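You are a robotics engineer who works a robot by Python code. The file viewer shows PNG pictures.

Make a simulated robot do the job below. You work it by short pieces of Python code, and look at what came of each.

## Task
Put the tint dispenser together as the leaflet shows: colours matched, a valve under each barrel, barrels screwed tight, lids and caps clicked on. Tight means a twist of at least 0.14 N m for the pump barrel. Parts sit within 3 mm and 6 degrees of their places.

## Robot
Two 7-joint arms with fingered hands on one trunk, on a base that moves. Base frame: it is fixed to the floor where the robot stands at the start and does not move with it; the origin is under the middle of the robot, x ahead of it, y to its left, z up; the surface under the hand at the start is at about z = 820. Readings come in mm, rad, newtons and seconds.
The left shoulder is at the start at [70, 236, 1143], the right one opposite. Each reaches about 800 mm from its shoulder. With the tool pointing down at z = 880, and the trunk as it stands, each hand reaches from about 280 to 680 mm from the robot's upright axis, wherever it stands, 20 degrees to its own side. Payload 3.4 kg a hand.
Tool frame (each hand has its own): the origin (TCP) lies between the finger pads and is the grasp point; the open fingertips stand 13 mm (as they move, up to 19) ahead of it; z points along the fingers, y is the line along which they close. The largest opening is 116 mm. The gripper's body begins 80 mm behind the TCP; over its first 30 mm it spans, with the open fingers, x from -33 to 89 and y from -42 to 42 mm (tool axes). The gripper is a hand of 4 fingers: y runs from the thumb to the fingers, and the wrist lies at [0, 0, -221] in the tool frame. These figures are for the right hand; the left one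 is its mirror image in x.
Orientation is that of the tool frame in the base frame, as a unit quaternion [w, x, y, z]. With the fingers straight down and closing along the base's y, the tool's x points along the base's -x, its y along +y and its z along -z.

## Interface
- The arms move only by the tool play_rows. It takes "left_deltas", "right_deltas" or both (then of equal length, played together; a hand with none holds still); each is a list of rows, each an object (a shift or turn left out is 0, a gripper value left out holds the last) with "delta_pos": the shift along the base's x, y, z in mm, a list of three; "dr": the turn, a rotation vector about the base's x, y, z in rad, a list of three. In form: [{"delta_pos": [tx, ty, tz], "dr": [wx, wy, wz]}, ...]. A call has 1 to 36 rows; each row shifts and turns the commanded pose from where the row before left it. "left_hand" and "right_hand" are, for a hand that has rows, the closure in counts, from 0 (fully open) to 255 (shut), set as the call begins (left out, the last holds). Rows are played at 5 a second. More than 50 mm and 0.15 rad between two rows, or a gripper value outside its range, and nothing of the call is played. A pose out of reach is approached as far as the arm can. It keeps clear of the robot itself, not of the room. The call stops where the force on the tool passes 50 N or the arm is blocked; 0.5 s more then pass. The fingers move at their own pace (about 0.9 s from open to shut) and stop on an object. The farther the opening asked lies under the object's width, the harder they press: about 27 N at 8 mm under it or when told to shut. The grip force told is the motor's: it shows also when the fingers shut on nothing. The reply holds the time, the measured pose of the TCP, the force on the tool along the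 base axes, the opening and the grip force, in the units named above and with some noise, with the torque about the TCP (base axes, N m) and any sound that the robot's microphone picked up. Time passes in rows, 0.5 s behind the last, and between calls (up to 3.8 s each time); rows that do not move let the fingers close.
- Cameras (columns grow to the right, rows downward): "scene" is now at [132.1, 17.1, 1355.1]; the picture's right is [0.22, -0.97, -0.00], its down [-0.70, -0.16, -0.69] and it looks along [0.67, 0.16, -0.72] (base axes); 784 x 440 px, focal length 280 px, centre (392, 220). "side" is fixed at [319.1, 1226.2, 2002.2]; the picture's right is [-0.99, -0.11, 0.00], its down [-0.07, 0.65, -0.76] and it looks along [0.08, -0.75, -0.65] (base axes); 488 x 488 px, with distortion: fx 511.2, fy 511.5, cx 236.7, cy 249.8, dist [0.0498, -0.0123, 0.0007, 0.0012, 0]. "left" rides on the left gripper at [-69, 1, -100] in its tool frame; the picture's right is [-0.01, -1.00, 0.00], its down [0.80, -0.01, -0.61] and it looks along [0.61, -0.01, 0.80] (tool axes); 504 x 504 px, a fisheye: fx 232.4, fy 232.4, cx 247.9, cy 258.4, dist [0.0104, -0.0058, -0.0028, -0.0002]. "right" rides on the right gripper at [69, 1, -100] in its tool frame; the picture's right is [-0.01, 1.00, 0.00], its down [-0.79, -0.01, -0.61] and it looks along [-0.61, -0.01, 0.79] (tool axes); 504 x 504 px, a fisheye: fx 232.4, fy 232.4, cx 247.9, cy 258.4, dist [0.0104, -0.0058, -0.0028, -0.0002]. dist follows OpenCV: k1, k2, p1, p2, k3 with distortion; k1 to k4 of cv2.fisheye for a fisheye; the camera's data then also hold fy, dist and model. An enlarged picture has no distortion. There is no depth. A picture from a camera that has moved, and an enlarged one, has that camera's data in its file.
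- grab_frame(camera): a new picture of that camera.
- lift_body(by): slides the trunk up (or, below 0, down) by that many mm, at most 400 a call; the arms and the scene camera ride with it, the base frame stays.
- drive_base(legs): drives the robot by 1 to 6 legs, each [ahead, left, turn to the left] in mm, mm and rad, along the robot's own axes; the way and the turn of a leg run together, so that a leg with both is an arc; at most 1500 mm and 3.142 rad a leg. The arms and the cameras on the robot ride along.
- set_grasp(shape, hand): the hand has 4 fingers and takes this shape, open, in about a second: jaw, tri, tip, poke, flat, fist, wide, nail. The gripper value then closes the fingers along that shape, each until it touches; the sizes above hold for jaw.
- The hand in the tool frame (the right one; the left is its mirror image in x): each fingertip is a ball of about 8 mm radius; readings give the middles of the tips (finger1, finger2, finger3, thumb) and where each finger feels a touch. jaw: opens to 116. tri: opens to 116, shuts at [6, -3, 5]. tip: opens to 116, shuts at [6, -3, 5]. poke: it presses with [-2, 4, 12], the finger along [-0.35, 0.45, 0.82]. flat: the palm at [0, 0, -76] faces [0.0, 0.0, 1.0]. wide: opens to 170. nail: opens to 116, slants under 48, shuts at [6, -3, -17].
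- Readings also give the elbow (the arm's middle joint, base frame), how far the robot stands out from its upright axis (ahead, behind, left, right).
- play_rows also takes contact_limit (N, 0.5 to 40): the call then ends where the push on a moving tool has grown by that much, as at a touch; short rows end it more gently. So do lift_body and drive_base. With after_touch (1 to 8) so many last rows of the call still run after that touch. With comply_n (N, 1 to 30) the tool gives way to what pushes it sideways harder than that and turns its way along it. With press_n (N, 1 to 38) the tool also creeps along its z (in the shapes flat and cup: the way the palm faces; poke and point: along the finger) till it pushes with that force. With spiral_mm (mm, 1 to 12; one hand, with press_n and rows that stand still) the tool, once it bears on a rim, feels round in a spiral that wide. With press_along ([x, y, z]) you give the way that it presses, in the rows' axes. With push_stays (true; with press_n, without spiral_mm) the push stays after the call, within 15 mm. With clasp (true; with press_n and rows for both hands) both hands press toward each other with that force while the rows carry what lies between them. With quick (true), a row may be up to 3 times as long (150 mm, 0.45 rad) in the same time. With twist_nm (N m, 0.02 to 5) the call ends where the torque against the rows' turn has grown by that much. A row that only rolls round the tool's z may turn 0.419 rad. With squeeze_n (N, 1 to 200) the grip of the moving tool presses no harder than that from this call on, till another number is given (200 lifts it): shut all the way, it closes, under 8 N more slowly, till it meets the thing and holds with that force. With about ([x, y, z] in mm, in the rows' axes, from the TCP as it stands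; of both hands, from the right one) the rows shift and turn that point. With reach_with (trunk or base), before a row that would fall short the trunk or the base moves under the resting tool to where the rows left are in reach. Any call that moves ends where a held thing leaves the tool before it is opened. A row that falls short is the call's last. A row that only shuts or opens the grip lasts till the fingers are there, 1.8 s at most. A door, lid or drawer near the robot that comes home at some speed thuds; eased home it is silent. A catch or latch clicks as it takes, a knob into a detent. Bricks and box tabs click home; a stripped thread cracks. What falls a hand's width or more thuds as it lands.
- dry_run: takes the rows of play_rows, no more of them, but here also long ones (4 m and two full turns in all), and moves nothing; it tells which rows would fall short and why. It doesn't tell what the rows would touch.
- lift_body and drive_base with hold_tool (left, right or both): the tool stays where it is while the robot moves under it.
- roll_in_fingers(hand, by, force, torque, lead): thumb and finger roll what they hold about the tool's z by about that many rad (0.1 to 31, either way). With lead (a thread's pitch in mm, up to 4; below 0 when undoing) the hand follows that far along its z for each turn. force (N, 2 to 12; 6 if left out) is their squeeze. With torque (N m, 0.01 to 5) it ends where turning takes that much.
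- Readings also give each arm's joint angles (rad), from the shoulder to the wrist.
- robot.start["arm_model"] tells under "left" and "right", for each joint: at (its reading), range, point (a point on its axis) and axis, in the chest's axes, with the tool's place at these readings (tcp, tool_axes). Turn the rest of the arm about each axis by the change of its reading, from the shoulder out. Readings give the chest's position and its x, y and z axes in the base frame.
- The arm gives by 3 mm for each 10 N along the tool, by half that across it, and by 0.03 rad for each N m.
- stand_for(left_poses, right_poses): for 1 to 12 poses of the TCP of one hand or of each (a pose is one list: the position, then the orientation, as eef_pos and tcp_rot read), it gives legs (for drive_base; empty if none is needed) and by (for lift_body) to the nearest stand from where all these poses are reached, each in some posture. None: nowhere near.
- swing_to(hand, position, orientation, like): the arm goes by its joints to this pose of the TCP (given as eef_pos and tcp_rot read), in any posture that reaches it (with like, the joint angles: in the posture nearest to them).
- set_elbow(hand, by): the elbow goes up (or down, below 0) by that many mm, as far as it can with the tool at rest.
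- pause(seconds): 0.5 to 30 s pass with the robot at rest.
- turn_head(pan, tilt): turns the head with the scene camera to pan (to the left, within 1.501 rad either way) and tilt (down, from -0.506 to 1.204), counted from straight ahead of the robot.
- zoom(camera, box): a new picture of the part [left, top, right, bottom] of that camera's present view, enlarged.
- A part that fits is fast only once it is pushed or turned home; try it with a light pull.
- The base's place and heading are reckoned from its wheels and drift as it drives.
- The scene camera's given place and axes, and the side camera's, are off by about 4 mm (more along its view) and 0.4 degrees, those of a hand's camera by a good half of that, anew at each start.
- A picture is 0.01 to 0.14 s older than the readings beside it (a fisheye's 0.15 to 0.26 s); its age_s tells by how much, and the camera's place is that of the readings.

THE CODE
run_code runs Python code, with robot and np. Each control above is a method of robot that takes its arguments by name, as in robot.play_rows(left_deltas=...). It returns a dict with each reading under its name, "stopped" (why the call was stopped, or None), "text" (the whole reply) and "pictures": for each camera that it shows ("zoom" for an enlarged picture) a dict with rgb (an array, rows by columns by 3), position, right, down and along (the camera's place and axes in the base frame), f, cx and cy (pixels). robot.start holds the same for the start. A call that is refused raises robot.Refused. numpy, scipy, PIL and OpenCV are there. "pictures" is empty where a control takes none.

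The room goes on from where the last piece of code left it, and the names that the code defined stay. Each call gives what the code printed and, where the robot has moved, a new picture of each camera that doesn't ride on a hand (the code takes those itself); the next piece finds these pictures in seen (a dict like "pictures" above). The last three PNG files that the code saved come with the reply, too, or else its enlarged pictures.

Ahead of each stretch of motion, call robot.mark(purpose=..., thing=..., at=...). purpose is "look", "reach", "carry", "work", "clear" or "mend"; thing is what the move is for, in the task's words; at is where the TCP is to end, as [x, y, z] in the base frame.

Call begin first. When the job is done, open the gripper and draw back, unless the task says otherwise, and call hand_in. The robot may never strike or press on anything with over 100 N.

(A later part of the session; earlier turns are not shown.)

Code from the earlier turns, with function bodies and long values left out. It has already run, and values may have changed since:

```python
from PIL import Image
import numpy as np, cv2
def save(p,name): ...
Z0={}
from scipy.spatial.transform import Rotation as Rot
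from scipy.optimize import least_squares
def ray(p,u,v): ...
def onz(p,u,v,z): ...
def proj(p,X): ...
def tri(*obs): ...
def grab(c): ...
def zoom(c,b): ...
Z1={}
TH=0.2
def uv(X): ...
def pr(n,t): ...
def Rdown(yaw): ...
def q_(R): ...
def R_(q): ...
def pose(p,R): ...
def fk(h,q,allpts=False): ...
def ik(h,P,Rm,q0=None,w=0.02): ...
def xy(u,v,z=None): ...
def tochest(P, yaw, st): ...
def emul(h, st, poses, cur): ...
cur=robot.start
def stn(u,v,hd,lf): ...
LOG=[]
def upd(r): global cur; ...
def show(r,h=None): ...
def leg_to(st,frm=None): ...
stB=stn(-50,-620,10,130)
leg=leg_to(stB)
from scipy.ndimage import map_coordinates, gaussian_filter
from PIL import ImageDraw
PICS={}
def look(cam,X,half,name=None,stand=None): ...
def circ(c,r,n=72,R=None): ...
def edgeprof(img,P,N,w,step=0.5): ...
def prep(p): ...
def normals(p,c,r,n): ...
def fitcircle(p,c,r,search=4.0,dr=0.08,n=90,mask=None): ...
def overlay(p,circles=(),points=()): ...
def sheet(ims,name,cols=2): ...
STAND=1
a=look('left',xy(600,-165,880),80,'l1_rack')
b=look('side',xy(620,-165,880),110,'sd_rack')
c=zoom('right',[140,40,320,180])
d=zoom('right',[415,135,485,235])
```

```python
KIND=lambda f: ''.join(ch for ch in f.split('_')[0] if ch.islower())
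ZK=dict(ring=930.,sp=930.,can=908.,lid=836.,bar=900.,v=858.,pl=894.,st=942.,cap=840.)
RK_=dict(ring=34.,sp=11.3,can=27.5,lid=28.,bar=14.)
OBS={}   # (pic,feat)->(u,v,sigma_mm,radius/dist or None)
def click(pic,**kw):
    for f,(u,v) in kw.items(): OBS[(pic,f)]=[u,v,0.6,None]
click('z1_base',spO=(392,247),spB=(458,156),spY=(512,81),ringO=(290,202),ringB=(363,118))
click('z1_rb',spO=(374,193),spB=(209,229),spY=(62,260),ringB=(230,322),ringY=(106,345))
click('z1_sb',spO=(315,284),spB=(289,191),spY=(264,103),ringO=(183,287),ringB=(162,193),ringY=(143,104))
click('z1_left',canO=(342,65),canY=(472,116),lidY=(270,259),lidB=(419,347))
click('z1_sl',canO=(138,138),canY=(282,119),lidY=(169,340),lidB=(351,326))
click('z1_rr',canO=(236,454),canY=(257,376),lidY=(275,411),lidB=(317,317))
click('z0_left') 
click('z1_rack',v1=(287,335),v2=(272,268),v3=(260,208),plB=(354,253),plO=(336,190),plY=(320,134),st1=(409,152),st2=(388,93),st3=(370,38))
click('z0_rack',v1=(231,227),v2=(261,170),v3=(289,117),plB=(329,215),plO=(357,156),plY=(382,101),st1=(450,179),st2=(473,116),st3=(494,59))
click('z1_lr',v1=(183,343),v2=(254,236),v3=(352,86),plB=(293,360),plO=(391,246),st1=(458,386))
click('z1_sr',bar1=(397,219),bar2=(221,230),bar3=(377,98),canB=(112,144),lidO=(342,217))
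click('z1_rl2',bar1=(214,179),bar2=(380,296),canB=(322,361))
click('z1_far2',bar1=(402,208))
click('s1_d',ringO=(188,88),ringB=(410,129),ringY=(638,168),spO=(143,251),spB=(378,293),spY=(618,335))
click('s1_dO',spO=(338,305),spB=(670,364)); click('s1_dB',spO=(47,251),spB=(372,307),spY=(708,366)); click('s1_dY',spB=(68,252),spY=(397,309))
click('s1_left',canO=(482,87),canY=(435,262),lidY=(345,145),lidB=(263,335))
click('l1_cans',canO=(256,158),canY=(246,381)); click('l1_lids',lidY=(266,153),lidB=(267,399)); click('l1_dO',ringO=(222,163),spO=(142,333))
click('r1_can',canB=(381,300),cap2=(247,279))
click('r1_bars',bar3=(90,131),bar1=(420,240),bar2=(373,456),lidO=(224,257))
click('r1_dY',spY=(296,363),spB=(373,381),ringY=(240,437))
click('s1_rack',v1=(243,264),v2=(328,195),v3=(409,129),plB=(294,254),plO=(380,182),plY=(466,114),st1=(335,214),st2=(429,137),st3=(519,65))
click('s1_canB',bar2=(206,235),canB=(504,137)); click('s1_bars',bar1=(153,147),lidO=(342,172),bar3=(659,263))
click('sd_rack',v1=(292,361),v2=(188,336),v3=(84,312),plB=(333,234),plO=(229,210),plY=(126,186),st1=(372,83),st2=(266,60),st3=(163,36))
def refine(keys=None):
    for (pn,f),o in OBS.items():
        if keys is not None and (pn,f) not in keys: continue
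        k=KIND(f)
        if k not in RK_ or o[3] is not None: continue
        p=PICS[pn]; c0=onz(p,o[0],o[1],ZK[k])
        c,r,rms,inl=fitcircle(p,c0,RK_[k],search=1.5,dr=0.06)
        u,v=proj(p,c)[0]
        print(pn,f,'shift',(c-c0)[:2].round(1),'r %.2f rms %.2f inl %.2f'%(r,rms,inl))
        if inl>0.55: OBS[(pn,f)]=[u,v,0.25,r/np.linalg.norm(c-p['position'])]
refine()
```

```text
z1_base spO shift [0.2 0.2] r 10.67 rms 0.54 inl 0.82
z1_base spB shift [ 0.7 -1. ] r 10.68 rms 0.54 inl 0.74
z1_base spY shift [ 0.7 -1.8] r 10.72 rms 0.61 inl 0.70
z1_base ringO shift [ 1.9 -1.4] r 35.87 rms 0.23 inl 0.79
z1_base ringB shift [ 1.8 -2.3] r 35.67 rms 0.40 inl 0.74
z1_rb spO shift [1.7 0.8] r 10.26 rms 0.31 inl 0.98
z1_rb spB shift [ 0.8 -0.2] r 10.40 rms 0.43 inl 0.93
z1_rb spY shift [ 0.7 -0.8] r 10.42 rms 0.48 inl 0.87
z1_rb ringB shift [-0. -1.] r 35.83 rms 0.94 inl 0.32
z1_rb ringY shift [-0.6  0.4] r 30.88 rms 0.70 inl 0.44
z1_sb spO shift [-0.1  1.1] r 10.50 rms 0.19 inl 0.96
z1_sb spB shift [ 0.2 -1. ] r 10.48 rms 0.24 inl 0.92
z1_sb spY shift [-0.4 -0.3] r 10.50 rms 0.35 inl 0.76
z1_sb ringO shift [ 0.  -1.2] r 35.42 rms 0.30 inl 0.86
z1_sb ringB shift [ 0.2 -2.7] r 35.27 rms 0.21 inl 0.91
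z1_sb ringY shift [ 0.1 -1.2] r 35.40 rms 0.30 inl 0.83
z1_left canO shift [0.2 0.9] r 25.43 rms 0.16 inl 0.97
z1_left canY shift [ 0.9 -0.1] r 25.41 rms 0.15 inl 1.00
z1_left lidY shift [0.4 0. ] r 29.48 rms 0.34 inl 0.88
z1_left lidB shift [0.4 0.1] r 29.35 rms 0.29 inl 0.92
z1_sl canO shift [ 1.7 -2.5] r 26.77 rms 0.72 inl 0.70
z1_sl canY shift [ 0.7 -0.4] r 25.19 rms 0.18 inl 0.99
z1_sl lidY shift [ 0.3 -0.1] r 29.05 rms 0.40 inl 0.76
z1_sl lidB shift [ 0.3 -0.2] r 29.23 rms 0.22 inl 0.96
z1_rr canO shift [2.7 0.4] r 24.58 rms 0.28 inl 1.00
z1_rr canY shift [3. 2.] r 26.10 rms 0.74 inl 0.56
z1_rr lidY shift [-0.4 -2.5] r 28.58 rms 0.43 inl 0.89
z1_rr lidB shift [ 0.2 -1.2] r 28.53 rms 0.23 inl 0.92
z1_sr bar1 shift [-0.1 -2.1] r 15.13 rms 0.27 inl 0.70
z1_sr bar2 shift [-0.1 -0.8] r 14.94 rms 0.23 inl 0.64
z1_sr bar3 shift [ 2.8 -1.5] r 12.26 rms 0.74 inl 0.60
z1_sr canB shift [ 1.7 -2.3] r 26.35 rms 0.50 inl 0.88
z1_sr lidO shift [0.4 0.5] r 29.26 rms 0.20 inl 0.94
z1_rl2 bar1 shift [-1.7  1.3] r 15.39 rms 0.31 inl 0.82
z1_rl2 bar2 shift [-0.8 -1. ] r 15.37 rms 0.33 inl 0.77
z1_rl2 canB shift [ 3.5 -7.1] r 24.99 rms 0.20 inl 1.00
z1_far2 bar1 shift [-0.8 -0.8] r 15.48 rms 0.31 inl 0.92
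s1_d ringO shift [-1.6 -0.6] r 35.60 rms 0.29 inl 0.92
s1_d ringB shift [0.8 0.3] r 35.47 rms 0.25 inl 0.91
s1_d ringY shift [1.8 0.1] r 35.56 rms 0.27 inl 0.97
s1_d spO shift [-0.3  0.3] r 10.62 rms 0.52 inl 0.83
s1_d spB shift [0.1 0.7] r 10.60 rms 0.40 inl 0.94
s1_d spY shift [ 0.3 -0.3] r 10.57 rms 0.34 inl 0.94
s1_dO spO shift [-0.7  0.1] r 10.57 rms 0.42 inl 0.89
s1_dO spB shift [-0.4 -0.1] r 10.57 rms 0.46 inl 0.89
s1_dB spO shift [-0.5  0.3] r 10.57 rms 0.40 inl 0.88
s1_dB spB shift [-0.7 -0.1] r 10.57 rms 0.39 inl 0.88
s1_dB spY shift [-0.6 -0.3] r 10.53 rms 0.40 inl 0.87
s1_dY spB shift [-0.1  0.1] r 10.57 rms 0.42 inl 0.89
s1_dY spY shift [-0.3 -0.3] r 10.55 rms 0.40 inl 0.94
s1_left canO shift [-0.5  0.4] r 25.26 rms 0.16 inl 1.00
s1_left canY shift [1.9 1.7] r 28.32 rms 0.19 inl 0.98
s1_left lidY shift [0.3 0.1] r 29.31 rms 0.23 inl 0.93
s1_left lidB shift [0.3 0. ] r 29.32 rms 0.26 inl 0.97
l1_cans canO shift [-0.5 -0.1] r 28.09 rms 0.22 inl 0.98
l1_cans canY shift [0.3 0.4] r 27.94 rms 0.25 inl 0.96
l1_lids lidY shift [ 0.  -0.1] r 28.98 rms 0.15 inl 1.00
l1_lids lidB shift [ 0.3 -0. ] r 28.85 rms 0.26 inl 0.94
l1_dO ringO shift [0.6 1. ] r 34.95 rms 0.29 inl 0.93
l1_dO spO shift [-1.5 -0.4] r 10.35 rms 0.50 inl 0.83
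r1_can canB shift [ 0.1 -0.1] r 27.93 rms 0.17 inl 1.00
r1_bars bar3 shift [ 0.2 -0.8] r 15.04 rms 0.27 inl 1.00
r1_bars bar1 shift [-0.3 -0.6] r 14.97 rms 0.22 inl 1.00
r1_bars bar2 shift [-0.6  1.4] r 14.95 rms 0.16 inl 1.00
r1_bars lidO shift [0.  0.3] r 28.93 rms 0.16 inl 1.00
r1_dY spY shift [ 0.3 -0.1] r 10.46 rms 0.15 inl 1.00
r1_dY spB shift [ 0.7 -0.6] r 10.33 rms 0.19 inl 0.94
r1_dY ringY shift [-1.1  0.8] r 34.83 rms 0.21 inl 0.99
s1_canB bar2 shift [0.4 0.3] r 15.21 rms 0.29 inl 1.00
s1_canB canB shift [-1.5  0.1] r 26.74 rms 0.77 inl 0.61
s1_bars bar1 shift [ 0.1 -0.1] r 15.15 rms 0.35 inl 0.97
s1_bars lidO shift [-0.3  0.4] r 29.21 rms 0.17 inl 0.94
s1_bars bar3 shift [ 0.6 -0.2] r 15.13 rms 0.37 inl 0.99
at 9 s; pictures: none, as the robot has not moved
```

```python
RK_=dict(ring=35.3,sp=10.5,can=25.1,lid=29.1,bar=15.1)
for o in OBS.values(): o[3]=None
def refine(keys=None,verbose=False,search=2.5):
    for (pn,f),o in OBS.items():
        if keys is not None and (pn,f) not in keys: continue
        k=KIND(f)
        if k not in RK_ or o[3] is not None: continue
        p=PICS[pn]; c0=onz(p,o[0],o[1],ZK[k])
        c,r,rms,inl=fitcircle(p,c0,RK_[k],search=search,dr=0.025)
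        u,v=proj(p,c)[0]
        if verbose or inl<0.7: print(pn,f,'shift',(c-c0)[:2].round(1),'r %.2f rms %.2f inl %.2f'%(r,rms,inl))
        if inl>0.6: OBS[(pn,f)]=[u,v,0.25,r/np.linalg.norm(c-p['position'])]
        else: OBS[(pn,f)]=[o[0],o[1],1.5,None]
refine()
CAMS=['scene','left','right','side']
SOL=dict(cam={c:np.zeros(6) for c in CAMS},stand={0:np.zeros(3)},pt={},z=dict(ZK),r=dict(RK_),pose={})
PIV={0:np.zeros(2),1:np.array([80.,-613.])}
def o2w(X,s,S=None):
    d=(S or SOL)['stand'].get(s,np.zeros(3)); X=np.array(X,float); c,sn=np.cos(d[2]),np.sin(d[2]); a=X[...,:2]-PIV[s]; Y=X.copy()
    Y[...,0]=c*a[...,0]-sn*a[...,1]+PIV[s][0]+d[0]; Y[...,1]=sn*a[...,0]+c*a[...,1]+PIV[s][1]+d[1]; return Y
def w2o(X,s=None,S=None):
    s=STAND if s is None else s
    d=(S or SOL)['stand'].get(s,np.zeros(3)); X=np.array(X,float); c,sn=np.cos(-d[2]),np.sin(-d[2]); a=X[...,:2]-PIV[s]-d[:2]; Y=X.copy()
    Y[...,0]=c*a[...,0]-sn*a[...,1]+PIV[s][0]; Y[...,1]=sn*a[...,0]+c*a[...,1]+PIV[s][1]; return Y
def camR(p):
    M=np.stack([p['right'],p['down'],p['along']],1); U,_,Vt=np.linalg.svd(M); return U@Vt
def corr(p,cam=None):
    """picture with the calibrated camera pose (in the odometry frame of its stand)"""
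    e=SOL['cam'][cam or p['cam']]; M=camR(p); q=dict(p); q['position']=np.array(p['position'])+M@e[:3]; M2=M@Rot.from_rotvec(e[3:]).as_matrix()
    q['right'],q['down'],q['along']=M2[:,0],M2[:,1],M2[:,2]; return q
FIX={}  # feature -> list of (stand, xyz with nan, sigma) known by touch
def solve(verbose=True):
    obs=[(pn,f,o) for (pn,f),o in OBS.items()]
    feats=sorted({f for _,f,_ in obs}); kinds=sorted({KIND(f) for f in feats}); stands=sorted({PICS[pn]['stand'] for pn,_,_ in obs}-{0})
    for f in feats:
        if f not in SOL['pt']:
            pn,_,o=[x for x in obs if x[1]==f][0]; SOL['pt'][f]=o2w(onz(PICS[pn],o[0],o[1],SOL['z'].get(KIND(f),ZK[KIND(f)])),PICS[pn]['stand'])
    rk=[k for k in kinds if k in RK_]
    x0=np.r_[np.concatenate([SOL['cam'][c]*[1,1,1,500,500,500] for c in CAMS]),np.concatenate([SOL['stand'].get(s,np.zeros(3))*[1,1,500] for s in stands]),np.concatenate([SOL['pt'][f][:2] for f in feats]),[SOL['z'].get(k,ZK[k]) for k in kinds],[SOL['r'].get(k,RK_[k]) for k in rk]]
    ci=np.array([CAMS.index(PICS[pn]['cam']) for pn,_,_ in obs]); si=np.array([([0]+stands).index(PICS[pn]['stand']) for pn,_,_ in obs]); fi=np.array([feats.index(f) for _,f,_ in obs]); ki=np.array([kinds.index(KIND(f)) for f in feats])
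    M=np.array([camR(PICS[pn]) for pn,_,_ in obs]); C=np.array([PICS[pn]['position'] for pn,_,_ in obs])
    D=np.array([camR(PICS[pn]).T@ray(PICS[pn],o[0],o[1])[1] for pn,_,o in obs]); sg=np.array([o[2] for _,_,o in obs])
    E1=np.cross(D,[0,1,0]); E1/=np.linalg.norm(E1,axis=1)[:,None]; E2=np.cross(D,E1)
    ar=np.array([o[3] if o[3] else np.nan for _,_,o in obs]); hr=~np.isnan(ar); ri=np.array([rk.index(KIND(f)) if KIND(f) in rk else 0 for _,f,_ in obs])
    piv=np.array([PIV[s] for s in [0]+stands])
    pri=np.array([[3,3,5,3,3,3],[1.8,1.8,3,1.8,1.8,1.8],[1.8,1.8,3,1.8,1.8,1.8],[3,3,5,3,3,3]],float)
    def unpack(x):
        i=0; ce=x[:24].reshape(4,6); i=24; se=np.r_[np.zeros((1,3)),x[i:i+3*len(stands)].reshape(-1,3)]; i+=3*len(stands)
        P=x[i:i+2*len(feats)].reshape(-1,2); i+=2*len(feats); z=x[i:i+len(kinds)]; i+=len(kinds)
        return ce,se,np.c_[P,z[ki]],z,x[i:]
    def too(P,s,se):
        a=P[:,:2]-piv[s]-se[s,:2]; th=-se[s,2]/500; return np.c_[np.cos(th)*a[:,0]-np.sin(th)*a[:,1]+piv[s,0],np.sin(th)*a[:,0]+np.cos(th)*a[:,1]+piv[s,1],P[:,2]]
    def res(x,raw=False):
        ce,se,P,z,rr=unpack(x); X=too(P[fi],si,se)
        Y=np.einsum('nji,nj->ni',M,X-C)-ce[ci,:3]; Rc=Rot.from_rotvec(ce[:,3:]/500).as_matrix(); Y=np.einsum('nji,nj->ni',Rc[ci],Y); dist=np.linalg.norm(Y,axis=1)
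        s=np.sqrt(sg**2+(dist*0.0006)**2); e1=(Y*E1).sum(1); e2=(Y*E2).sum(1)
        if raw: return e1,e2,s
        er=((ar*dist-rr[ri])/0.25)[hr]
        fx=[]
        for f,L in FIX.items():
            for s_,X_,sig in L:
                if f in feats and s_ in [0]+stands:
                    d=(too(P[[feats.index(f)]],np.array([([0]+stands).index(s_)]),se)[0]-X_)/sig; fx+=list(d[~np.isnan(d)])
        return np.r_[e1/s,e2/s,er,(ce/pri).ravel(),se[1:].ravel()/60,fx,(z-[ZK[k] for k in kinds])/30]
    so=least_squares(res,x0,loss='soft_l1',f_scale=2.0); ce,se,P,z,rr=unpack(so.x)
    for i,c in enumerate(CAMS): SOL['cam'][c]=ce[i]/[1,1,1,500,500,500]
    for i,s in enumerate(stands): SOL['stand'][s]=se[i+1]/[1,1,500]
    for i,f in enumerate(feats): SOL['pt'][f]=P[i]
    SOL['z'].update(dict(zip(kinds,z))); SOL['r'].update(dict(zip(rk,rr)))
    e1,e2,s=res(so.x,True); e=np.hypot(e1,e2); cov=np.linalg.pinv(so.jac.T@so.jac); sd=np.sqrt(np.diag(cov))
    if verbose:
        for i,c in enumerate(CAMS): print(c,ce[i,:3].round(2),np.degrees(ce[i,3:]/500).round(3),'sd',sd[6*i:6*i+6].round(2),'med res %.2f'%np.median(e[ci==i]))
        print('stands',{s:(SOL['stand'][s]*[1,1,57.3]).round(2).tolist() for s in stands})
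        print('z',{k:round(float(v),1) for k,v in SOL['z'].items()},'r',{k:round(float(v),2) for k,v in SOL['r'].items()})
    print('outliers',[(pn,f,round(float(e[i]),1)) for i,(pn,f,_) in enumerate(obs) if e[i]>3*s[i]])
    return e
e=solve()
for f,P in SOL['pt'].items(): print(f,P.round(1),uv(P),w2o(P).round(1))
```

```text
z1_base ringO shift [ 1.8 -2.2] r 33.57 rms 0.68 inl 0.57
z1_rb ringB shift [-3.3 -0.7] r 34.20 rms 0.97 inl 0.36
z1_rb ringY shift [ 4.1 -1.9] r 35.07 rms 0.46 inl 0.59
z1_sr bar2 shift [-0.  -0.4] r 14.95 rms 0.23 inl 0.63
z1_sr bar3 shift [ 2.1 -2.3] r 14.60 rms 0.71 inl 0.47
scene [0.97 1.89 3.5 ] [-0.359 -0.011 -0.006] sd [0.72 1.03 1.02 0.47 0.46 0.46] med res 0.28
left [ 3.76 -1.33 -0.87] [-0.233 -0.07  -0.087] sd [1.14 1.18 1.2  1.22 1.06 0.94] med res 0.24
right [ 0.23  2.   -2.13] [-0.014  0.142  0.282] sd [0.87 1.02 1.06 0.79 0.54 0.43] med res 0.12
side [-0.86  2.38  5.59] [-0.141  0.35  -0.082] sd [2.63 2.31 3.49 0.59 0.71 1.08] med res 0.50
stands {1: [-4.46, 5.24, -0.6]}
z {'ring': 930.9, 'sp': 926.5, 'can': 911.5, 'lid': 837.2, 'bar': 906.1, 'v': 858.8, 'pl': 892.4, 'st': 940.0, 'cap': 840.0} r {'ring': 35.06, 'sp': 10.56, 'can': 24.81, 'lid': 28.95, 'bar': 14.9}
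outliers []
bar1 [ 423.6 -900.8  906.1] [ 236.2 -967.   906.1] [ 431.1 -902.3  906.1]
bar2 [ 555.  -868.   906.1] [ 371.5 -961.   906.1] [ 562.2 -868.2  906.1]
bar3 [  454.2 -1106.7   906.1] [  225.3 -1174.9   906.1] [  463.9 -1107.9   906.1]
canB [ 655.5 -991.9  911.5] [  445.3 -1102.4   911.5] [ 663.9 -991.   911.5]
canO [ 401.5 -216.2  911.5] [ 350.6 -291.7  911.5] [ 401.8 -218.   911.5]
canY [ 317.8 -243.3  911.5] [ 263.1 -301.6  911.5] [ 318.4 -246.   911.5]
cap2 [  698.5 -1057.    840. ] [  474.6 -1174.7   840. ] [  707.6 -1055.7   840. ]
lidB [ 268.8 -144.7  837.2] [ 234.7 -195.2  837.2] [ 268.4 -148.   837.2]
lidO [  475.7 -1031.2   837.2] [  261.4 -1105.2   837.2] [  484.6 -1032.2   837.2]
lidY [ 373.8 -121.2  837.2] [ 342.3 -193.1  837.2] [ 373.1 -123.4  837.2]
plB [592.1 -26.3 892.4] [ 575.1 -143.4  892.4] [590.4 -26.1 892.4]
plO [639.7 -37.8 892.4] [ 619.5 -164.1  892.4] [638.1 -37.1 892.4]
plY [688.1 -48.8 892.4] [ 664.7 -184.6  892.4] [686.6 -47.7 892.4]
ringB [ 432.  -462.1  930.9] [ 331.6 -538.7  930.9] [ 434.9 -463.6  930.9]
ringO [ 409.9 -353.9  930.9] [ 331.5 -428.2  930.9] [ 411.7 -355.6  930.9]
ringY [ 453.7 -569.9  930.9] [ 331.4 -648.7  930.9] [ 457.7 -571.2  930.9]
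spB [ 350.5 -478.6  926.5] [ 248.5 -538.7  926.5] [ 353.6 -480.9  926.5]
spO [ 328.8 -370.5  926.5] [ 248.6 -428.4  926.5] [ 330.7 -373.1  926.5]
spY [ 372.3 -586.5  926.5] [ 248.4 -648.8  926.5] [ 376.6 -588.6  926.5]
st1 [580.5 -75.1 940. ] [ 554.  -188.9  940. ] [579.3 -75.  940. ]
st2 [629.  -86.2 940. ] [ 599.3 -209.4  940. ] [627.9 -85.6 940. ]
st3 [677.4 -97.8 940. ] [ 644.5 -230.5  940. ] [676.5 -96.7 940. ]
v1 [603.2  22.9 858.8] [595.7 -97.4 858.8] [600.9  23.2 858.8]
v2 [651.7  11.1 858.8] [ 640.9 -118.6  858.8] [649.6  11.9 858.8]
v3 [ 7.000e+02 -7.000e-01  8.588e+02] [ 685.9 -139.7  858.8] [6.980e+02 6.000e-01 8.588e+02]
at 9 s; pictures: none, as the robot has not moved
```

```python
def oncyl(pn,u,v,f,r):
    p=corr(PICS[pn]); o,d=ray(p,u,v); c=w2o(SOL['pt'][f],p['stand']); a=o[:2]-c[:2]; A=d[:2]@d[:2]; Bq=a@d[:2]; disc=Bq**2-A*(a@a-r*r)
    t=(-Bq-np.sqrt(max(disc,0)))/A; X=o2w(o+t*d,p['stand']); w=X-SOL['pt'][f]
    return round(float(np.degrees(np.arctan2(w[1],w[0])-TH)%360),1),round(float(X[2]),1)
print('O right',oncyl('s1_dO',139,60,'canO',28.2),oncyl('s1_dO',157,98,'canO',28.2),'left',oncyl('z1_sl',158,190,'canO',28.2),oncyl('z1_left',332,124,'canO',28.2),oncyl('z1_left',339,146,'canO',28.2))
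print('Y right',oncyl('s1_dO',87,282,'canY',28.2),oncyl('s1_dO',105,316,'canY',28.2),'left',oncyl('z1_sl',303,171,'canY',28.2),oncyl('z1_left',464,175,'canY',28.2),oncyl('z1_left',468,197,'canY',28.2))
print('B right',oncyl('z1_sr',104,183,'canB',28.2),oncyl('z1_sr',105,213,'canB',28.2),oncyl('s1_canB',385,155,'canB',28.2),oncyl('s1_canB',408,131,'canB',28.2))
a=look('scene',w2o(SOL['pt']['canB'])-[0,0,45],60,'s1_canB2'); b=look('side',SOL['pt']['canB']-[0,0,45],70,'sd_canB',stand=0); save(a,'a.png'); save(b,'b.png')
for n in('sd_rack',): PICS[n]['stand']=0
e=solve()
```

```text
O right (251.8, 890.9) (248.0, 863.8) left (111.1, 891.2) (109.9, 890.1) (109.4, 864.2)
Y right (252.5, 888.6) (246.2, 862.3) left (112.4, 891.4) (112.2, 891.8) (113.7, 865.1)
B right (72.6, 890.4) (72.9, 864.7) (84.9, 878.1) (71.9, 893.0)
scene [0.37 1.57 3.39] [-0.393 -0.067 -0.117] sd [0.78 1.05 1.03 0.49 0.5  0.64] med res 0.24
left [ 2.32 -1.39 -0.9 ] [-0.245 -0.045 -0.189] sd [1.22 1.26 1.26 1.22 1.02 1.03] med res 0.22
right [ 0.45  2.92 -1.28] [0.002 0.215 0.198] sd [1.03 1.11 1.1  0.79 0.61 0.57] med res 0.13
side [-0.23  1.85  1.23] [-0.186  0.277 -0.061] sd [2.52 2.04 3.11 0.55 0.72 0.97] med res 0.39
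stands {1: [-2.9, 4.81, -0.63]}
z {'ring': 930.4, 'sp': 926.0, 'can': 911.0, 'lid': 836.6, 'bar': 905.6, 'v': 858.2, 'pl': 891.9, 'st': 939.5, 'cap': 840.0} r {'ring': 35.11, 'sp': 10.57, 'can': 24.85, 'lid': 29.0, 'bar': 14.92}
outliers []
at 9 s; pictures: a.png, b.png
```

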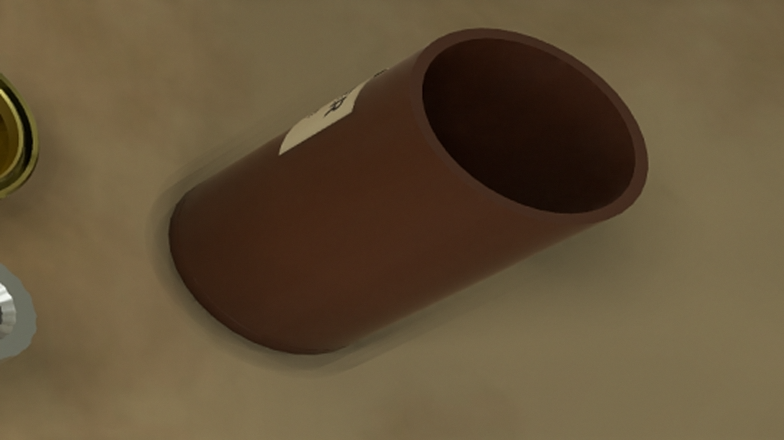

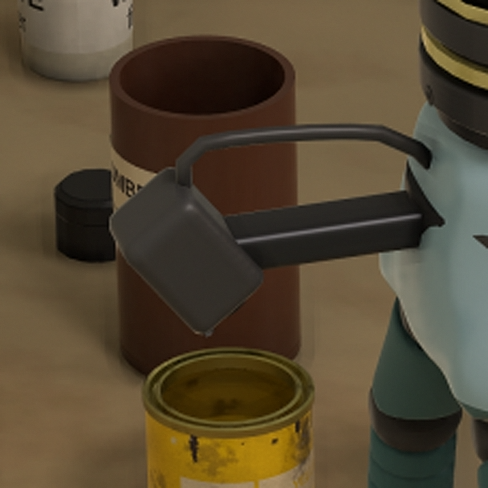

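```python
def here(h): return np.array(cur[h+'_eef_pos'],float),R_(cur[h+'_tcp_rot'])
def yawof(R):
    yv=R.apply([0,1,0]); return float(np.arctan2(-yv[0],yv[1]))
def mkrows(h,wps,v=42.,w=0.135,blend=40.,acc=0.34,start=None,nrows=None):
    """wps: list of (pos, Rot or None[, blend]); rounded corners, eased ends. Turns between way points must be under pi."""
    P0,R0=here(h) if start is None else start
    Ps=[P0]; Rs=[R0]; bl=[0]
    for wp in wps:
        Ps.append(np.array(wp[0],float)); Rs.append(Rs[-1] if wp[1] is None else wp[1]); bl.append(wp[2] if len(wp)>2 else blend)
    n=len(Ps)-1; L=[np.linalg.norm(Ps[i+1]-Ps[i]) for i in range(n)]; rv=[(Rs[i+1]*Rs[i].inv()).as_rotvec() for i in range(n)]
    def at(s):
        i=min(int(s),n-1); f=s-i; return Ps[i]+f*(Ps[i+1]-Ps[i]),Rot.from_rotvec(rv[i]*f)*Rs[i]
    ss=np.linspace(0,n,n*80+1); DP=np.array([at(s)[0] for s in ss]); DR=Rot.concatenate([at(s)[1] for s in ss])
    for i in range(1,n):
        b=bl[i]
        if b<=0 or L[i-1]<1e-6 or L[i]<1e-6: continue
        fa=min(b/L[i-1],0.5 if i>1 else 0.9); fb=min(b/L[i],0.5 if i<n-1 else 0.9); A=at(i-fa)[0]; Bq=at(i+fb)[0]
        for k in np.where((ss>=i-fa)&(ss<=i+fb))[0]:
            t=0.5*(ss[k]-(i-fa))/fa if ss[k]<=i else 0.5+0.5*(ss[k]-i)/fb
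            DP[k]=(1-t)**2*A+2*t*(1-t)*Ps[i]+t*t*Bq
    c=np.maximum(np.linalg.norm(np.diff(DP,axis=0),axis=1)/v,(DR[1:]*DR[:-1].inv()).magnitude()/w)+1e-9; cs=np.r_[0,np.cumsum(c)]; T=cs[-1]
    N=1
    while True:
        k=np.arange(N); sp=np.minimum(1,np.minimum((k+1)*acc,(N-k)*acc*0.85))
        if sp.sum()>=T and (nrows is None or N>=nrows): break
        N+=1
    tt=np.r_[0,np.cumsum(sp)]/sp.sum()*T; sv=np.interp(tt,cs,ss)
    P=np.stack([np.interp(sv,ss,DP[:,j]) for j in range(3)],1); R=[at(s)[1] for s in sv]
    return [dict(delta_pos=(P[i+1]-P[i]).tolist(),dr=(R[i+1]*R[i].inv()).as_rotvec().tolist()) for i in range(N)]
def cnt(op): return int(np.clip(round(255*(1-op/116.)),0,255))
def play(h,rows,op=None,quiet=False,**kw):
    a={h+'_deltas':rows}
    if op is not None: a[h+'_hand']=cnt(op)
    r=upd(robot.play_rows(**a,**kw))
    if not quiet: show(r,h)
    return r
def go(h,wps,op=None,v=42.,w=0.135,blend=40.,check=True,quiet=False,**kw):
    rows=mkrows(h,wps,v=v,w=w,blend=blend)
    if check and len(rows)<=36:
        t=robot.dry_run(**{h+'_deltas':rows})['text']
        if not t.startswith('every row'): raise RuntimeError(t)
    if len(rows)>36: raise RuntimeError('too many rows %d'%len(rows))
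    return play(h,rows,op,quiet=quiet,**kw)
STILL=dict(delta_pos=[0,0,0],dr=[0,0,0])
def grip(h,sq,op=0,n=1,**kw): return play(h,[STILL]*n,op,squeeze_n=sq,**kw)
def PT(f,z=None):
    X=w2o(SOL['pt'][f]); 
    if z is not None: X[2]=z
    return X
def BY(a=0.): return TH-SOL['stand'].get(STAND,np.zeros(3))[2]+a   # bench heading in the present odometry frame
def mark(p,t,at): robot.mark(purpose=p,thing=t,at=[round(float(x),1) for x in at])
g=PT('canO',897); R=Rdown(BY())
mark('reach','orange canister',g)
go('left',[(g+[0,0,70],R),(g,R)],op=72)
print(cur['left_fingertips'])
a=grab('left'); b=look('scene',g+[0,0,30],110); save(a,'a.png'); save(b,'b.png')
```

```text
t 12.3 stopped: None base [79.9, -613.4, 0.392] chest [83.0, -611.2, 1274.9]
  left [398.5, -216.2, 897.8] yaw 0.208 z [-0.002  0.004 -1.   ] F [-0.8, -0.9, 0.4] T [0.01, 0.0, -0.03] open 70.9 grip 0.1 q [1.089, 0.972, -1.463, 1.799, -1.908, 1.351, -0.902] elb [120.8, -112.2, 1197.0]
  >> left joints allow a turn about the tool's z of: [2.094, -4.014]
[[-19.1, 44.6, 4.9], [19.1, 43.8, 5.3], [19.1, -43.9, 4.0], [-19.9, -44.4, 4.5]]
at 12 s; pictures: scene, side, a.png, b.png
```

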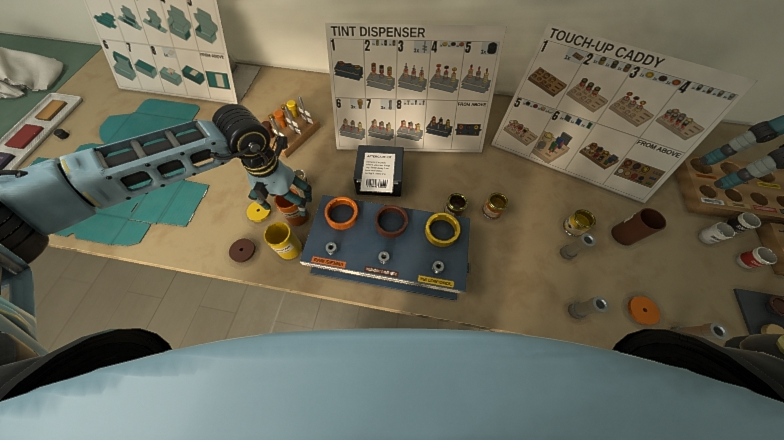

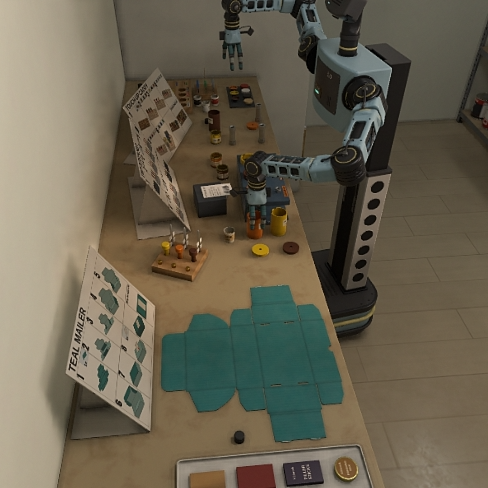

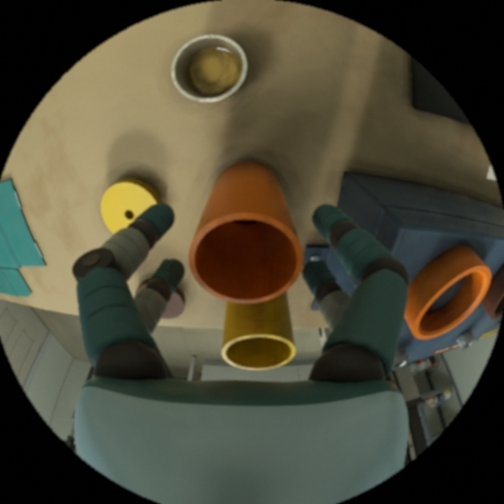

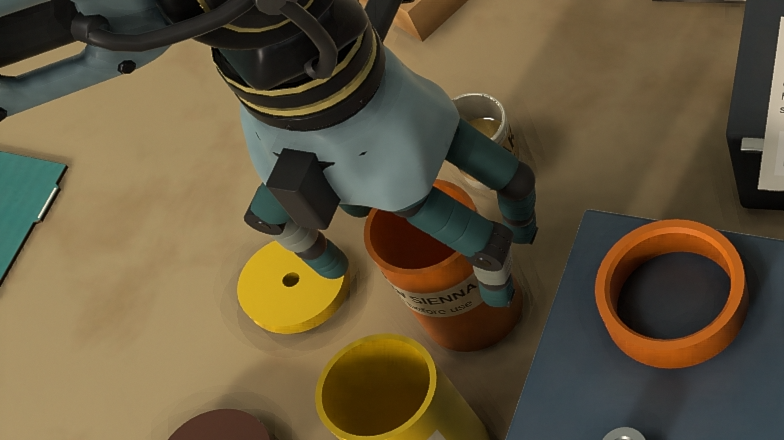

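```python
NP=[0]
def auto(cam,feats,search=4.,half=None,minin=0.6,add=True,ims=None):
    ims=[] if ims is None else ims
    for f in feats:
        k=KIND(f); r=RK_[k]; s=0 if cam=='side' else STAND; X=w2o(SOL['pt'][f],s); NP[0]+=1; pn='p%d'%NP[0]
        p=look(cam,X,half or max(1.6*r,r+14),pn,stand=s); q=corr(p)
        c,rr,rms,inl=fitcircle(q,X,SOL['r'].get(k,r),search=search,dr=0.025)
        print(cam,f,'shift',(c-X)[:2].round(1),'r %.2f rms %.2f inl %.2f'%(rr,rms,inl))
        u,v=proj(q,c)[0]
        if inl>minin and add: OBS[(pn,f)]=[u,v,0.25,rr/np.linalg.norm(c-q['position'])]
        ims.append(overlay(q,[(c,rr)]))
    return ims
ims=auto('left',['canO','canY','ringO']); sheet(ims,'a.png',3)
e=solve()
mark('reach','orange canister',g)
grip('left',14); print(cur['left_fingertips'])
```

```text
left canO shift [0.8 0.1] r 24.53 rms 0.26 inl 1.00
left canY shift [2.  0.6] r 24.39 rms 0.27 inl 1.00
left ringO shift [0.2 0.7] r 35.02 rms 0.29 inl 0.94
scene [0.59 1.9  3.66] [-0.383 -0.076 -0.111] sd [0.74 1.02 1.   0.47 0.49 0.61] med res 0.29
left [ 2.08 -1.63 -0.89] [-0.199 -0.032 -0.208] sd [0.93 1.   1.13 0.54 0.52 0.93] med res 0.28
right [-0.19  2.69 -0.66] [0.021 0.222 0.202] sd [0.83 1.07 1.   0.78 0.59 0.55] med res 0.15
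side [-0.21  2.13  0.32] [-0.194  0.266 -0.043] sd [2.52 2.03 2.88 0.55 0.71 0.94] med res 0.36
stands {1: [-2.82, 4.28, -0.63]}
z {'ring': 929.6, 'sp': 925.1, 'can': 909.9, 'lid': 835.6, 'bar': 904.6, 'v': 857.5, 'pl': 891.1, 'st': 938.8, 'cap': 840.0} r {'ring': 35.15, 'sp': 10.58, 'can': 24.86, 'lid': 29.03, 'bar': 14.93}
outliers []
t 14.2 stopped: None base [79.9, -613.4, 0.392] chest [83.1, -611.1, 1274.9]
  left [398.5, -216.2, 897.6] yaw 0.208 z [-0.002  0.004 -1.   ] F [0.3, 0.4, 0.0] T [0.0, 0.02, 0.01] open 39.5 grip 13.7 q [1.089, 0.972, -1.463, 1.799, -1.908, 1.351, -0.902] elb [120.8, -112.2, 1197.0]
  >> left_mean force: [-0.02, 0.04, -0.1]
  >> left_touch: [[-14.3, 25.4, 4.5], [14.7, 23.4, 4.7], [14.8, -21.0, 3.9], [-17.2, -23.3, 3.7]]
  >> right_mean force: [0.05, -0.2, -0.09]
  >> left joints allow a turn about the tool's z of: [2.094, -4.014]
[[-18.9, 28.7, 4.8], [18.9, 26.3, 5.6], [20.1, -25.2, 4.2], [-18.8, -28.1, 4.3]]
at 14 s; pictures: scene, side, a.png
```

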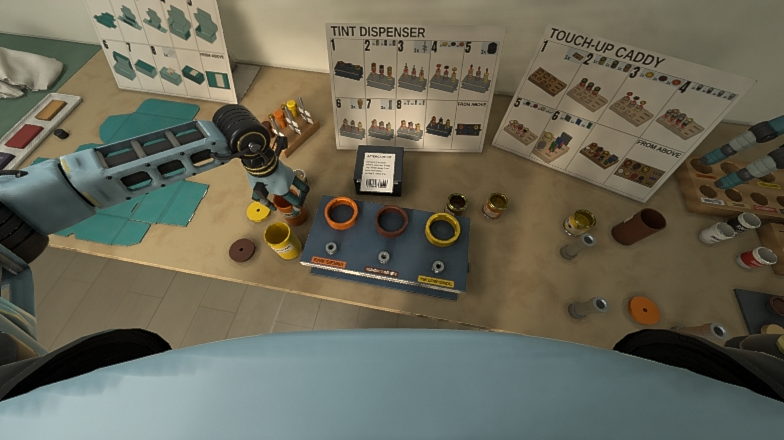

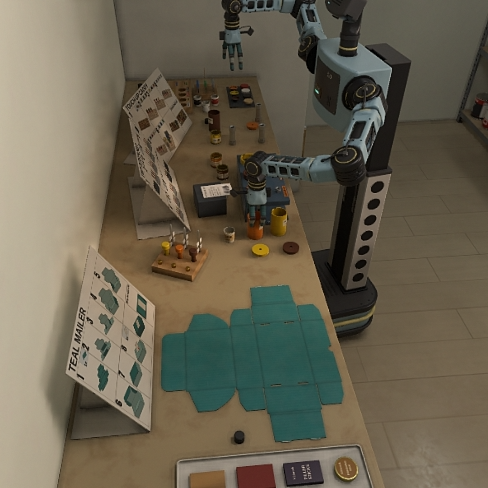

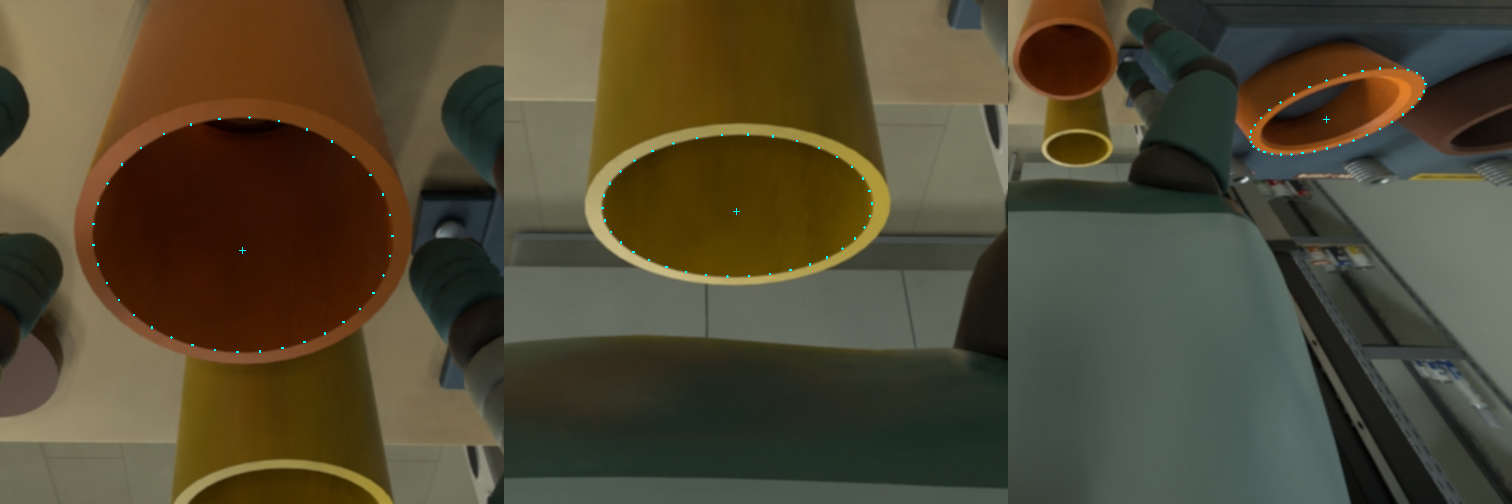

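```python
def touchcentre(h,r=None):
    T=np.array(cur[h+'_touch'],float)
    f=lambda x: np.hypot(T[:,0]-x[0],T[:,1]-x[1])-(x[2] if r is None else r)
    s=least_squares(f,[0,0,25.]); return s.x
tc=touchcentre('left'); print(tc)
P,R=here('left'); Xc=P+R.apply([tc[0],tc[1],0]); Xc[2]=np.nan
FIX['canO']=[(1,Xc,0.7)]; e=solve()
def held(h,ztool,r,c0=(0,0),search=4.,half=None,dr=0.025):
    """centre (tool frame) of a level circle on the held part, seen by the hand camera"""
    P,R=here(h); X=P+R.apply([c0[0],c0[1],ztool]); p=look(h,X,half or max(1.6*r,r+12)); q=corr(p)
    c,rr,rms,inl=fitcircle(q,X,r,search=search,dr=dr); t=R.inv().apply(c-P)
    print('held',t.round(2),'r %.2f rms %.2f inl %.2f'%(rr,rms,inl)); return t,overlay(q,[(c,rr)])
zt=P[2]-SOL['z']['can']
t,im=held('left',zt,24.8); im.save('a.png')
R=Rdown(BY()); off=R.apply([t[0],t[1],0])
tg=PT('ringO',SOL['z']['ring']+8+(P[2]-819))-off
mark('carry','orange canister',tg-[0,0,28])
go('left',[(np.r_[P[:2],tg[2]+18],R,18),(tg+[0,0,18],R,18),(tg,R)],v=36)
t2,im=held('left',zt,24.8); 
ims=auto('left',['ringO','canY'],minin=0.5); b=look('scene',PT('ringO')+[0,0,15],60); sheet([im]+ims,'a.png',3); save(b,'b.png')
```

```text
[-2.2080769   0.65941042 27.91935322]
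scene [0.17 1.56 3.33] [-0.396 -0.103 -0.17 ] sd [0.67 0.95 0.94 0.46 0.45 0.44] med res 0.30
left [ 1.19 -1.25 -1.05] [-0.178 -0.005 -0.267] sd [0.65 0.91 1.04 0.52 0.48 0.8 ] med res 0.24
right [ 0.06  3.37 -0.55] [0.016 0.266 0.156] sd [0.72 0.95 0.97 0.78 0.51 0.43] med res 0.17
side [ 0.25  2.44 -0.38] [-0.19   0.24  -0.101] sd [2.47 2.03 2.75 0.55 0.69 0.84] med res 0.38
stands {1: [-2.0, 4.07, -0.63]}
z {'ring': 929.9, 'sp': 925.3, 'can': 910.2, 'lid': 835.9, 'bar': 904.7, 'v': 857.6, 'pl': 891.3, 'st': 939.0, 'cap': 840.0} r {'ring': 35.16, 'sp': 10.59, 'can': 24.87, 'lid': 29.04, 'bar': 14.94}
outliers []
held [ -2.97   2.3  -12.57] r 24.64 rms 0.32 inl 0.99
t 16.9 stopped: None base [79.9, -613.4, 0.392] chest [83.2, -609.3, 1273.1]
  left [410.4, -356.9, 1018.3] yaw 0.214 z [ 0.002  0.    -1.   ] F [0.6, -0.4, -0.5] T [0.03, 0.02, 0.0] open 38.9 grip 13.8 q [1.295, 0.71, -1.388, 2.032, -1.759, 1.66, -0.454] elb [197.1, -137.0, 1219.3]
  >> left_touch: [[-14.8, 25.3, 5.3], [15.4, 23.2, 5.4], [15.4, -20.3, 3.9], [-17.0, -22.6, 3.8]]
  >> left joints allow a turn about the tool's z of: [2.443, -3.491]
held [ -2.55   1.3  -12.58] r 24.56 rms 0.52 inl 0.97
left ringO shift [ 1.7 -0.7] r 34.59 rms 0.51 inl 0.57
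left canY shift [ 2.8 -2.7] r 25.00 rms 0.62 inl 0.36
at 17 s; pictures: scene, side, a.png, b.png
```

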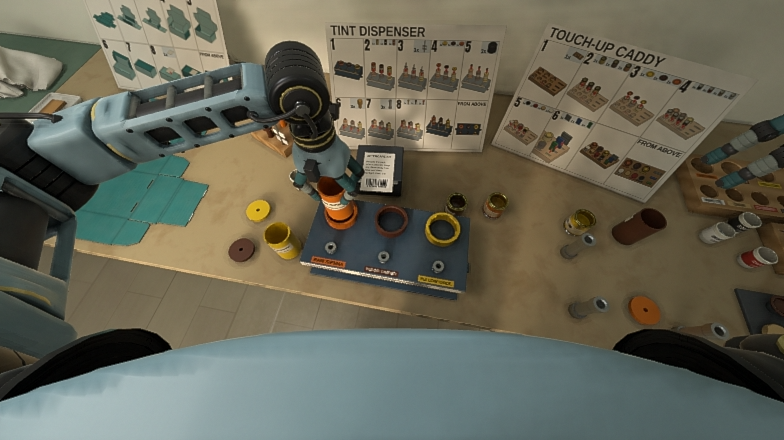

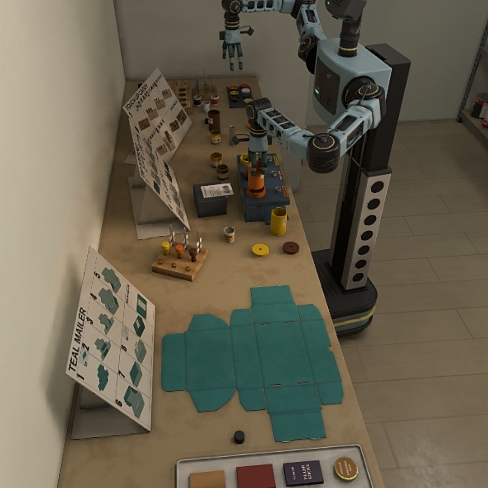

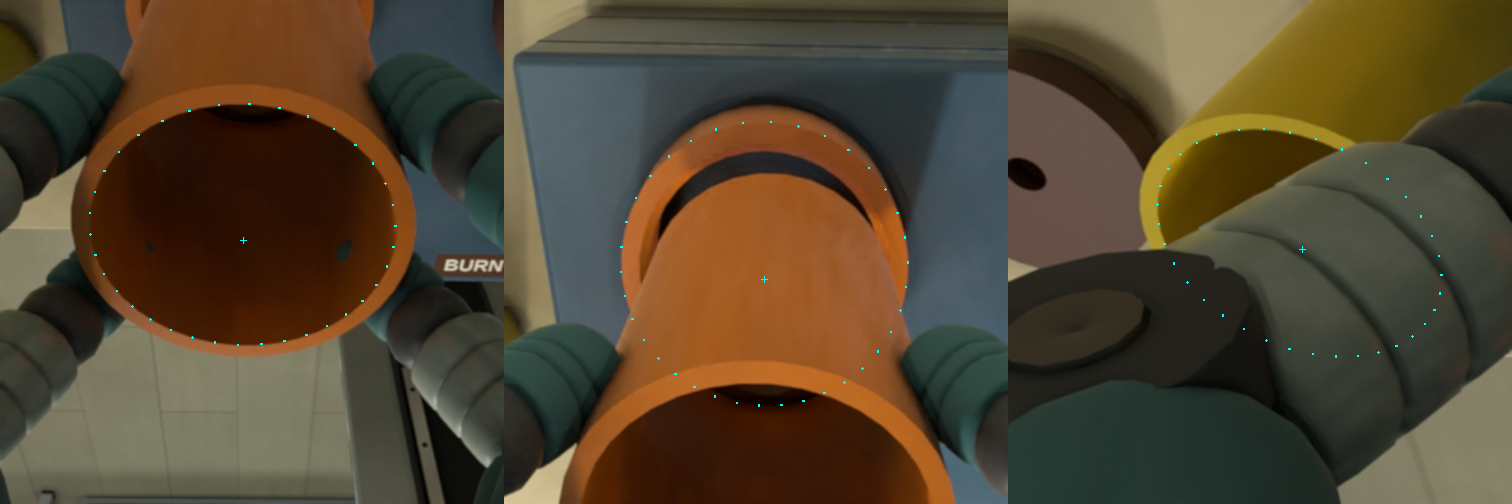

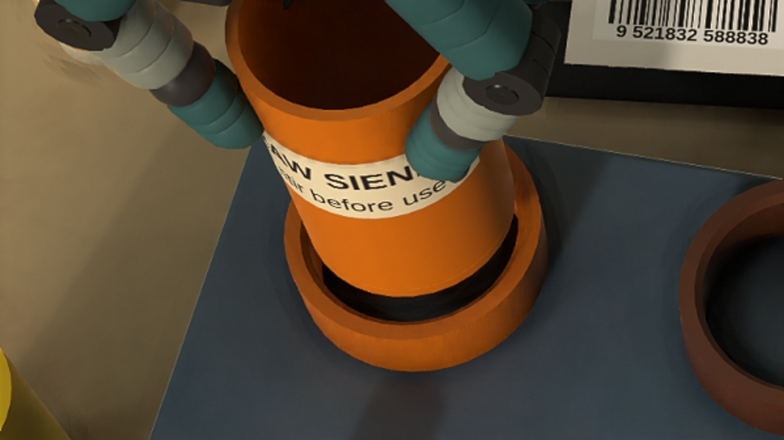

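```python
def fitarc(ps,c,r,free='xyz',span=70,ws=(14,8,4,2.5),n=120,facing=1,masks=None):
    """level circle seen in several calibrated pictures; only the arc facing each camera (facing=-1: the far arc; 0: all)"""
    c=np.array(c,float); t=np.linspace(0,2*np.pi,n,endpoint=False)
    for w in ws:
        Js=[];os_=[]
        for j,p in enumerate(ps):
            img=prep(p); H,W=img.shape[:2]; P,N=normals(p,c,r,n); d=p['position']-c
            m=np.ones(n,bool) if facing==0 else np.cos(t-np.arctan2(d[1],d[0]))*facing>np.cos(np.radians(span))
            if masks and masks[j] is not None: m&=masks[j](P)
            s,g=edgeprof(img,P,N,w); k=g.argmax(1); m&=(k>0)&(k<len(s)-1)&(g.max(1)>0.025)&(P[:,0]>2)&(P[:,0]<W-3)&(P[:,1]>2)&(P[:,1]<H-3)
            kk=np.clip(k,1,len(s)-2); i=np.arange(n); a,b,cc=g[i,kk-1],g[i,kk],g[i,kk+1]; off=s[kk]+0.25*(a-cc)/np.minimum(a-2*b+cc,-1e-9)
            cols=[((proj(p,circ(c+dv,r+dr_,n))-P)*N).sum(1) for ch,dv,dr_ in (('x',[1,0,0],0),('y',[0,1,0],0),('z',[0,0,1],0),('r',[0,0,0],1)) if ch in free]
            Js.append(np.stack(cols,1)[m]); os_.append(off[m])
        J=np.concatenate(Js); off=np.concatenate(os_); wt=np.ones(len(off))
        for _ in range(8):
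            x=np.linalg.lstsq(J*wt[:,None],off*wt,rcond=None)[0]; e=off-J@x; wt=1/np.sqrt(1+(e/0.7)**2)
        for ch,val in zip([ch for ch in 'xyzr' if ch in free],x):
            if ch=='r': r+=val
            else: c['xyz'.index(ch)]+=val
    return c,r,float(np.sqrt(np.mean(e**2))),float((np.abs(e)<1).mean())
ph=corr(PICS['p%d'%(NP[0]-1)]); psn=corr(b)
ro=PT('ringO'); print('ring',ro)
c,r,rms,inl=fitarc([ph,psn],ro+[0,0,12],27.5,free='xyz',ws=(20,10,4,2.5)); print(c,r,rms,inl)
c,r,rms,inl=fitarc([ph,psn],c,27.5,free='xyzr',ws=(4,2.5)); print(c,r,rms,inl)
c2,r2,rms,inl=fitarc([ph,psn],ro-[0,0,20],35.2,free='xyz',ws=(10,4,2.5),span=60); print('ring foot',c2,r2,rms,inl)
sheet([overlay(ph,[(c,r),(ro,35.2)]),overlay(psn,[(c,r),(ro,35.2)])],'a.png')
```

```text
ring [ 411.03834648 -353.64337414  929.86238518]
[ 412.12320299 -355.31515452  940.13848648] 27.5 0.8089045617006375 0.8082191780821918
[ 411.918124   -355.76928081  942.51921715] 28.372382947586612 0.9397607206331063 0.717391304347826
ring foot [ 411.94955341 -354.45495245  909.33666553] 35.2 1.1242066646470557 0.6323529411764706
at 17 s; pictures: a.png
```

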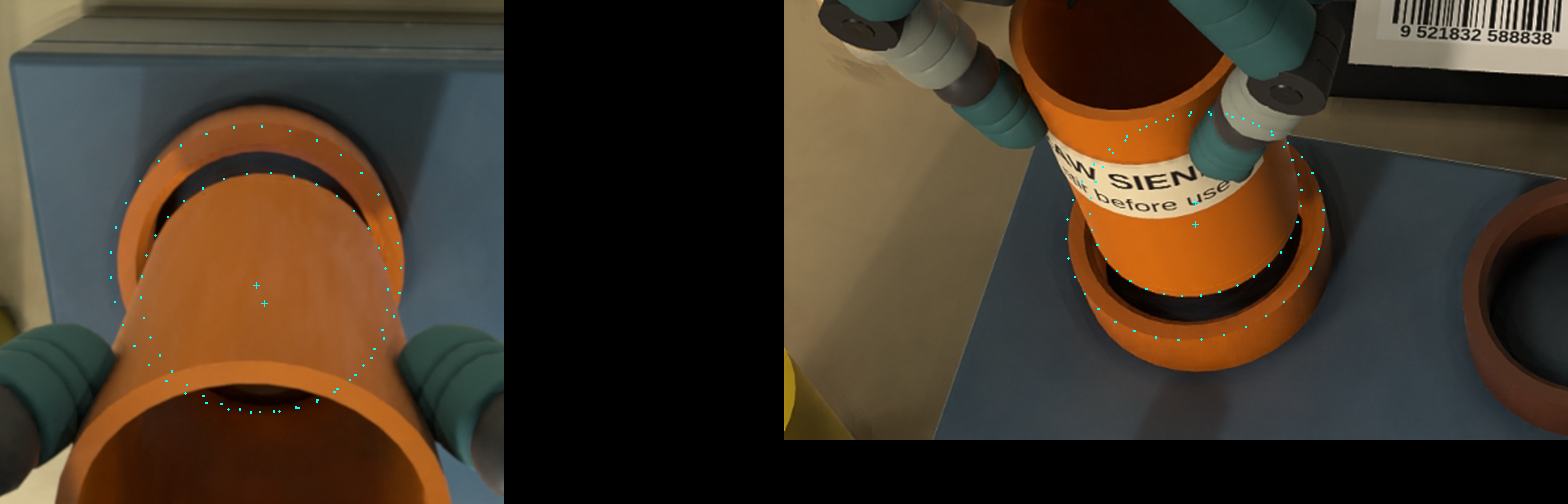

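```python
P,R=here('left')
def down(h,dxy,dz,lim,step=5.,op=None,**kw):
    n=int(np.ceil(abs(dz)/step)); rows=[dict(delta_pos=[0,0,dz/n],dr=[0,0,0]) for _ in range(n)]
    rows[0]['delta_pos'][:2]=[float(dxy[0]),float(dxy[1])]
    return play(h,rows,op,contact_limit=lim,**kw)
mark('carry','orange canister',P+[0,0.9,-32])
down('left',[-0.2,0.9],-37,6)
```

```text
t 19.2 stopped: stopped in row 8 (left hand): the force on the tool changed by as much as was asked; the commanded pose now lies on the row's line, as far along as the tool got base [79.9, -613.4, 0.392] chest [83.4, -609.4, 1272.9]
  left [408.6, -356.8, 987.2] yaw 0.214 z [ 0.002 -0.002 -1.   ] F [1.3, -0.3, 0.2] T [-0.03, -0.04, -0.04] open 39.0 grip 13.9 q [1.244, 0.716, -1.428, 2.016, -1.826, 1.604, -0.468] elb [191.1, -138.9, 1204.1]
  >> left_touch: [[-14.4, 25.1, 3.8], [15.1, 21.6, 3.0], [15.0, -20.0, 3.7], [-17.7, -22.7, 3.9]]
  >> left joints allow a turn about the tool's z of: [2.443, -3.665]
  >> stopped in row 8 (left hand): the force on the tool changed by as much as was asked; the commanded pose now lies on the row's line, as far along as the tool got
at 19 s; pictures: scene, side
```

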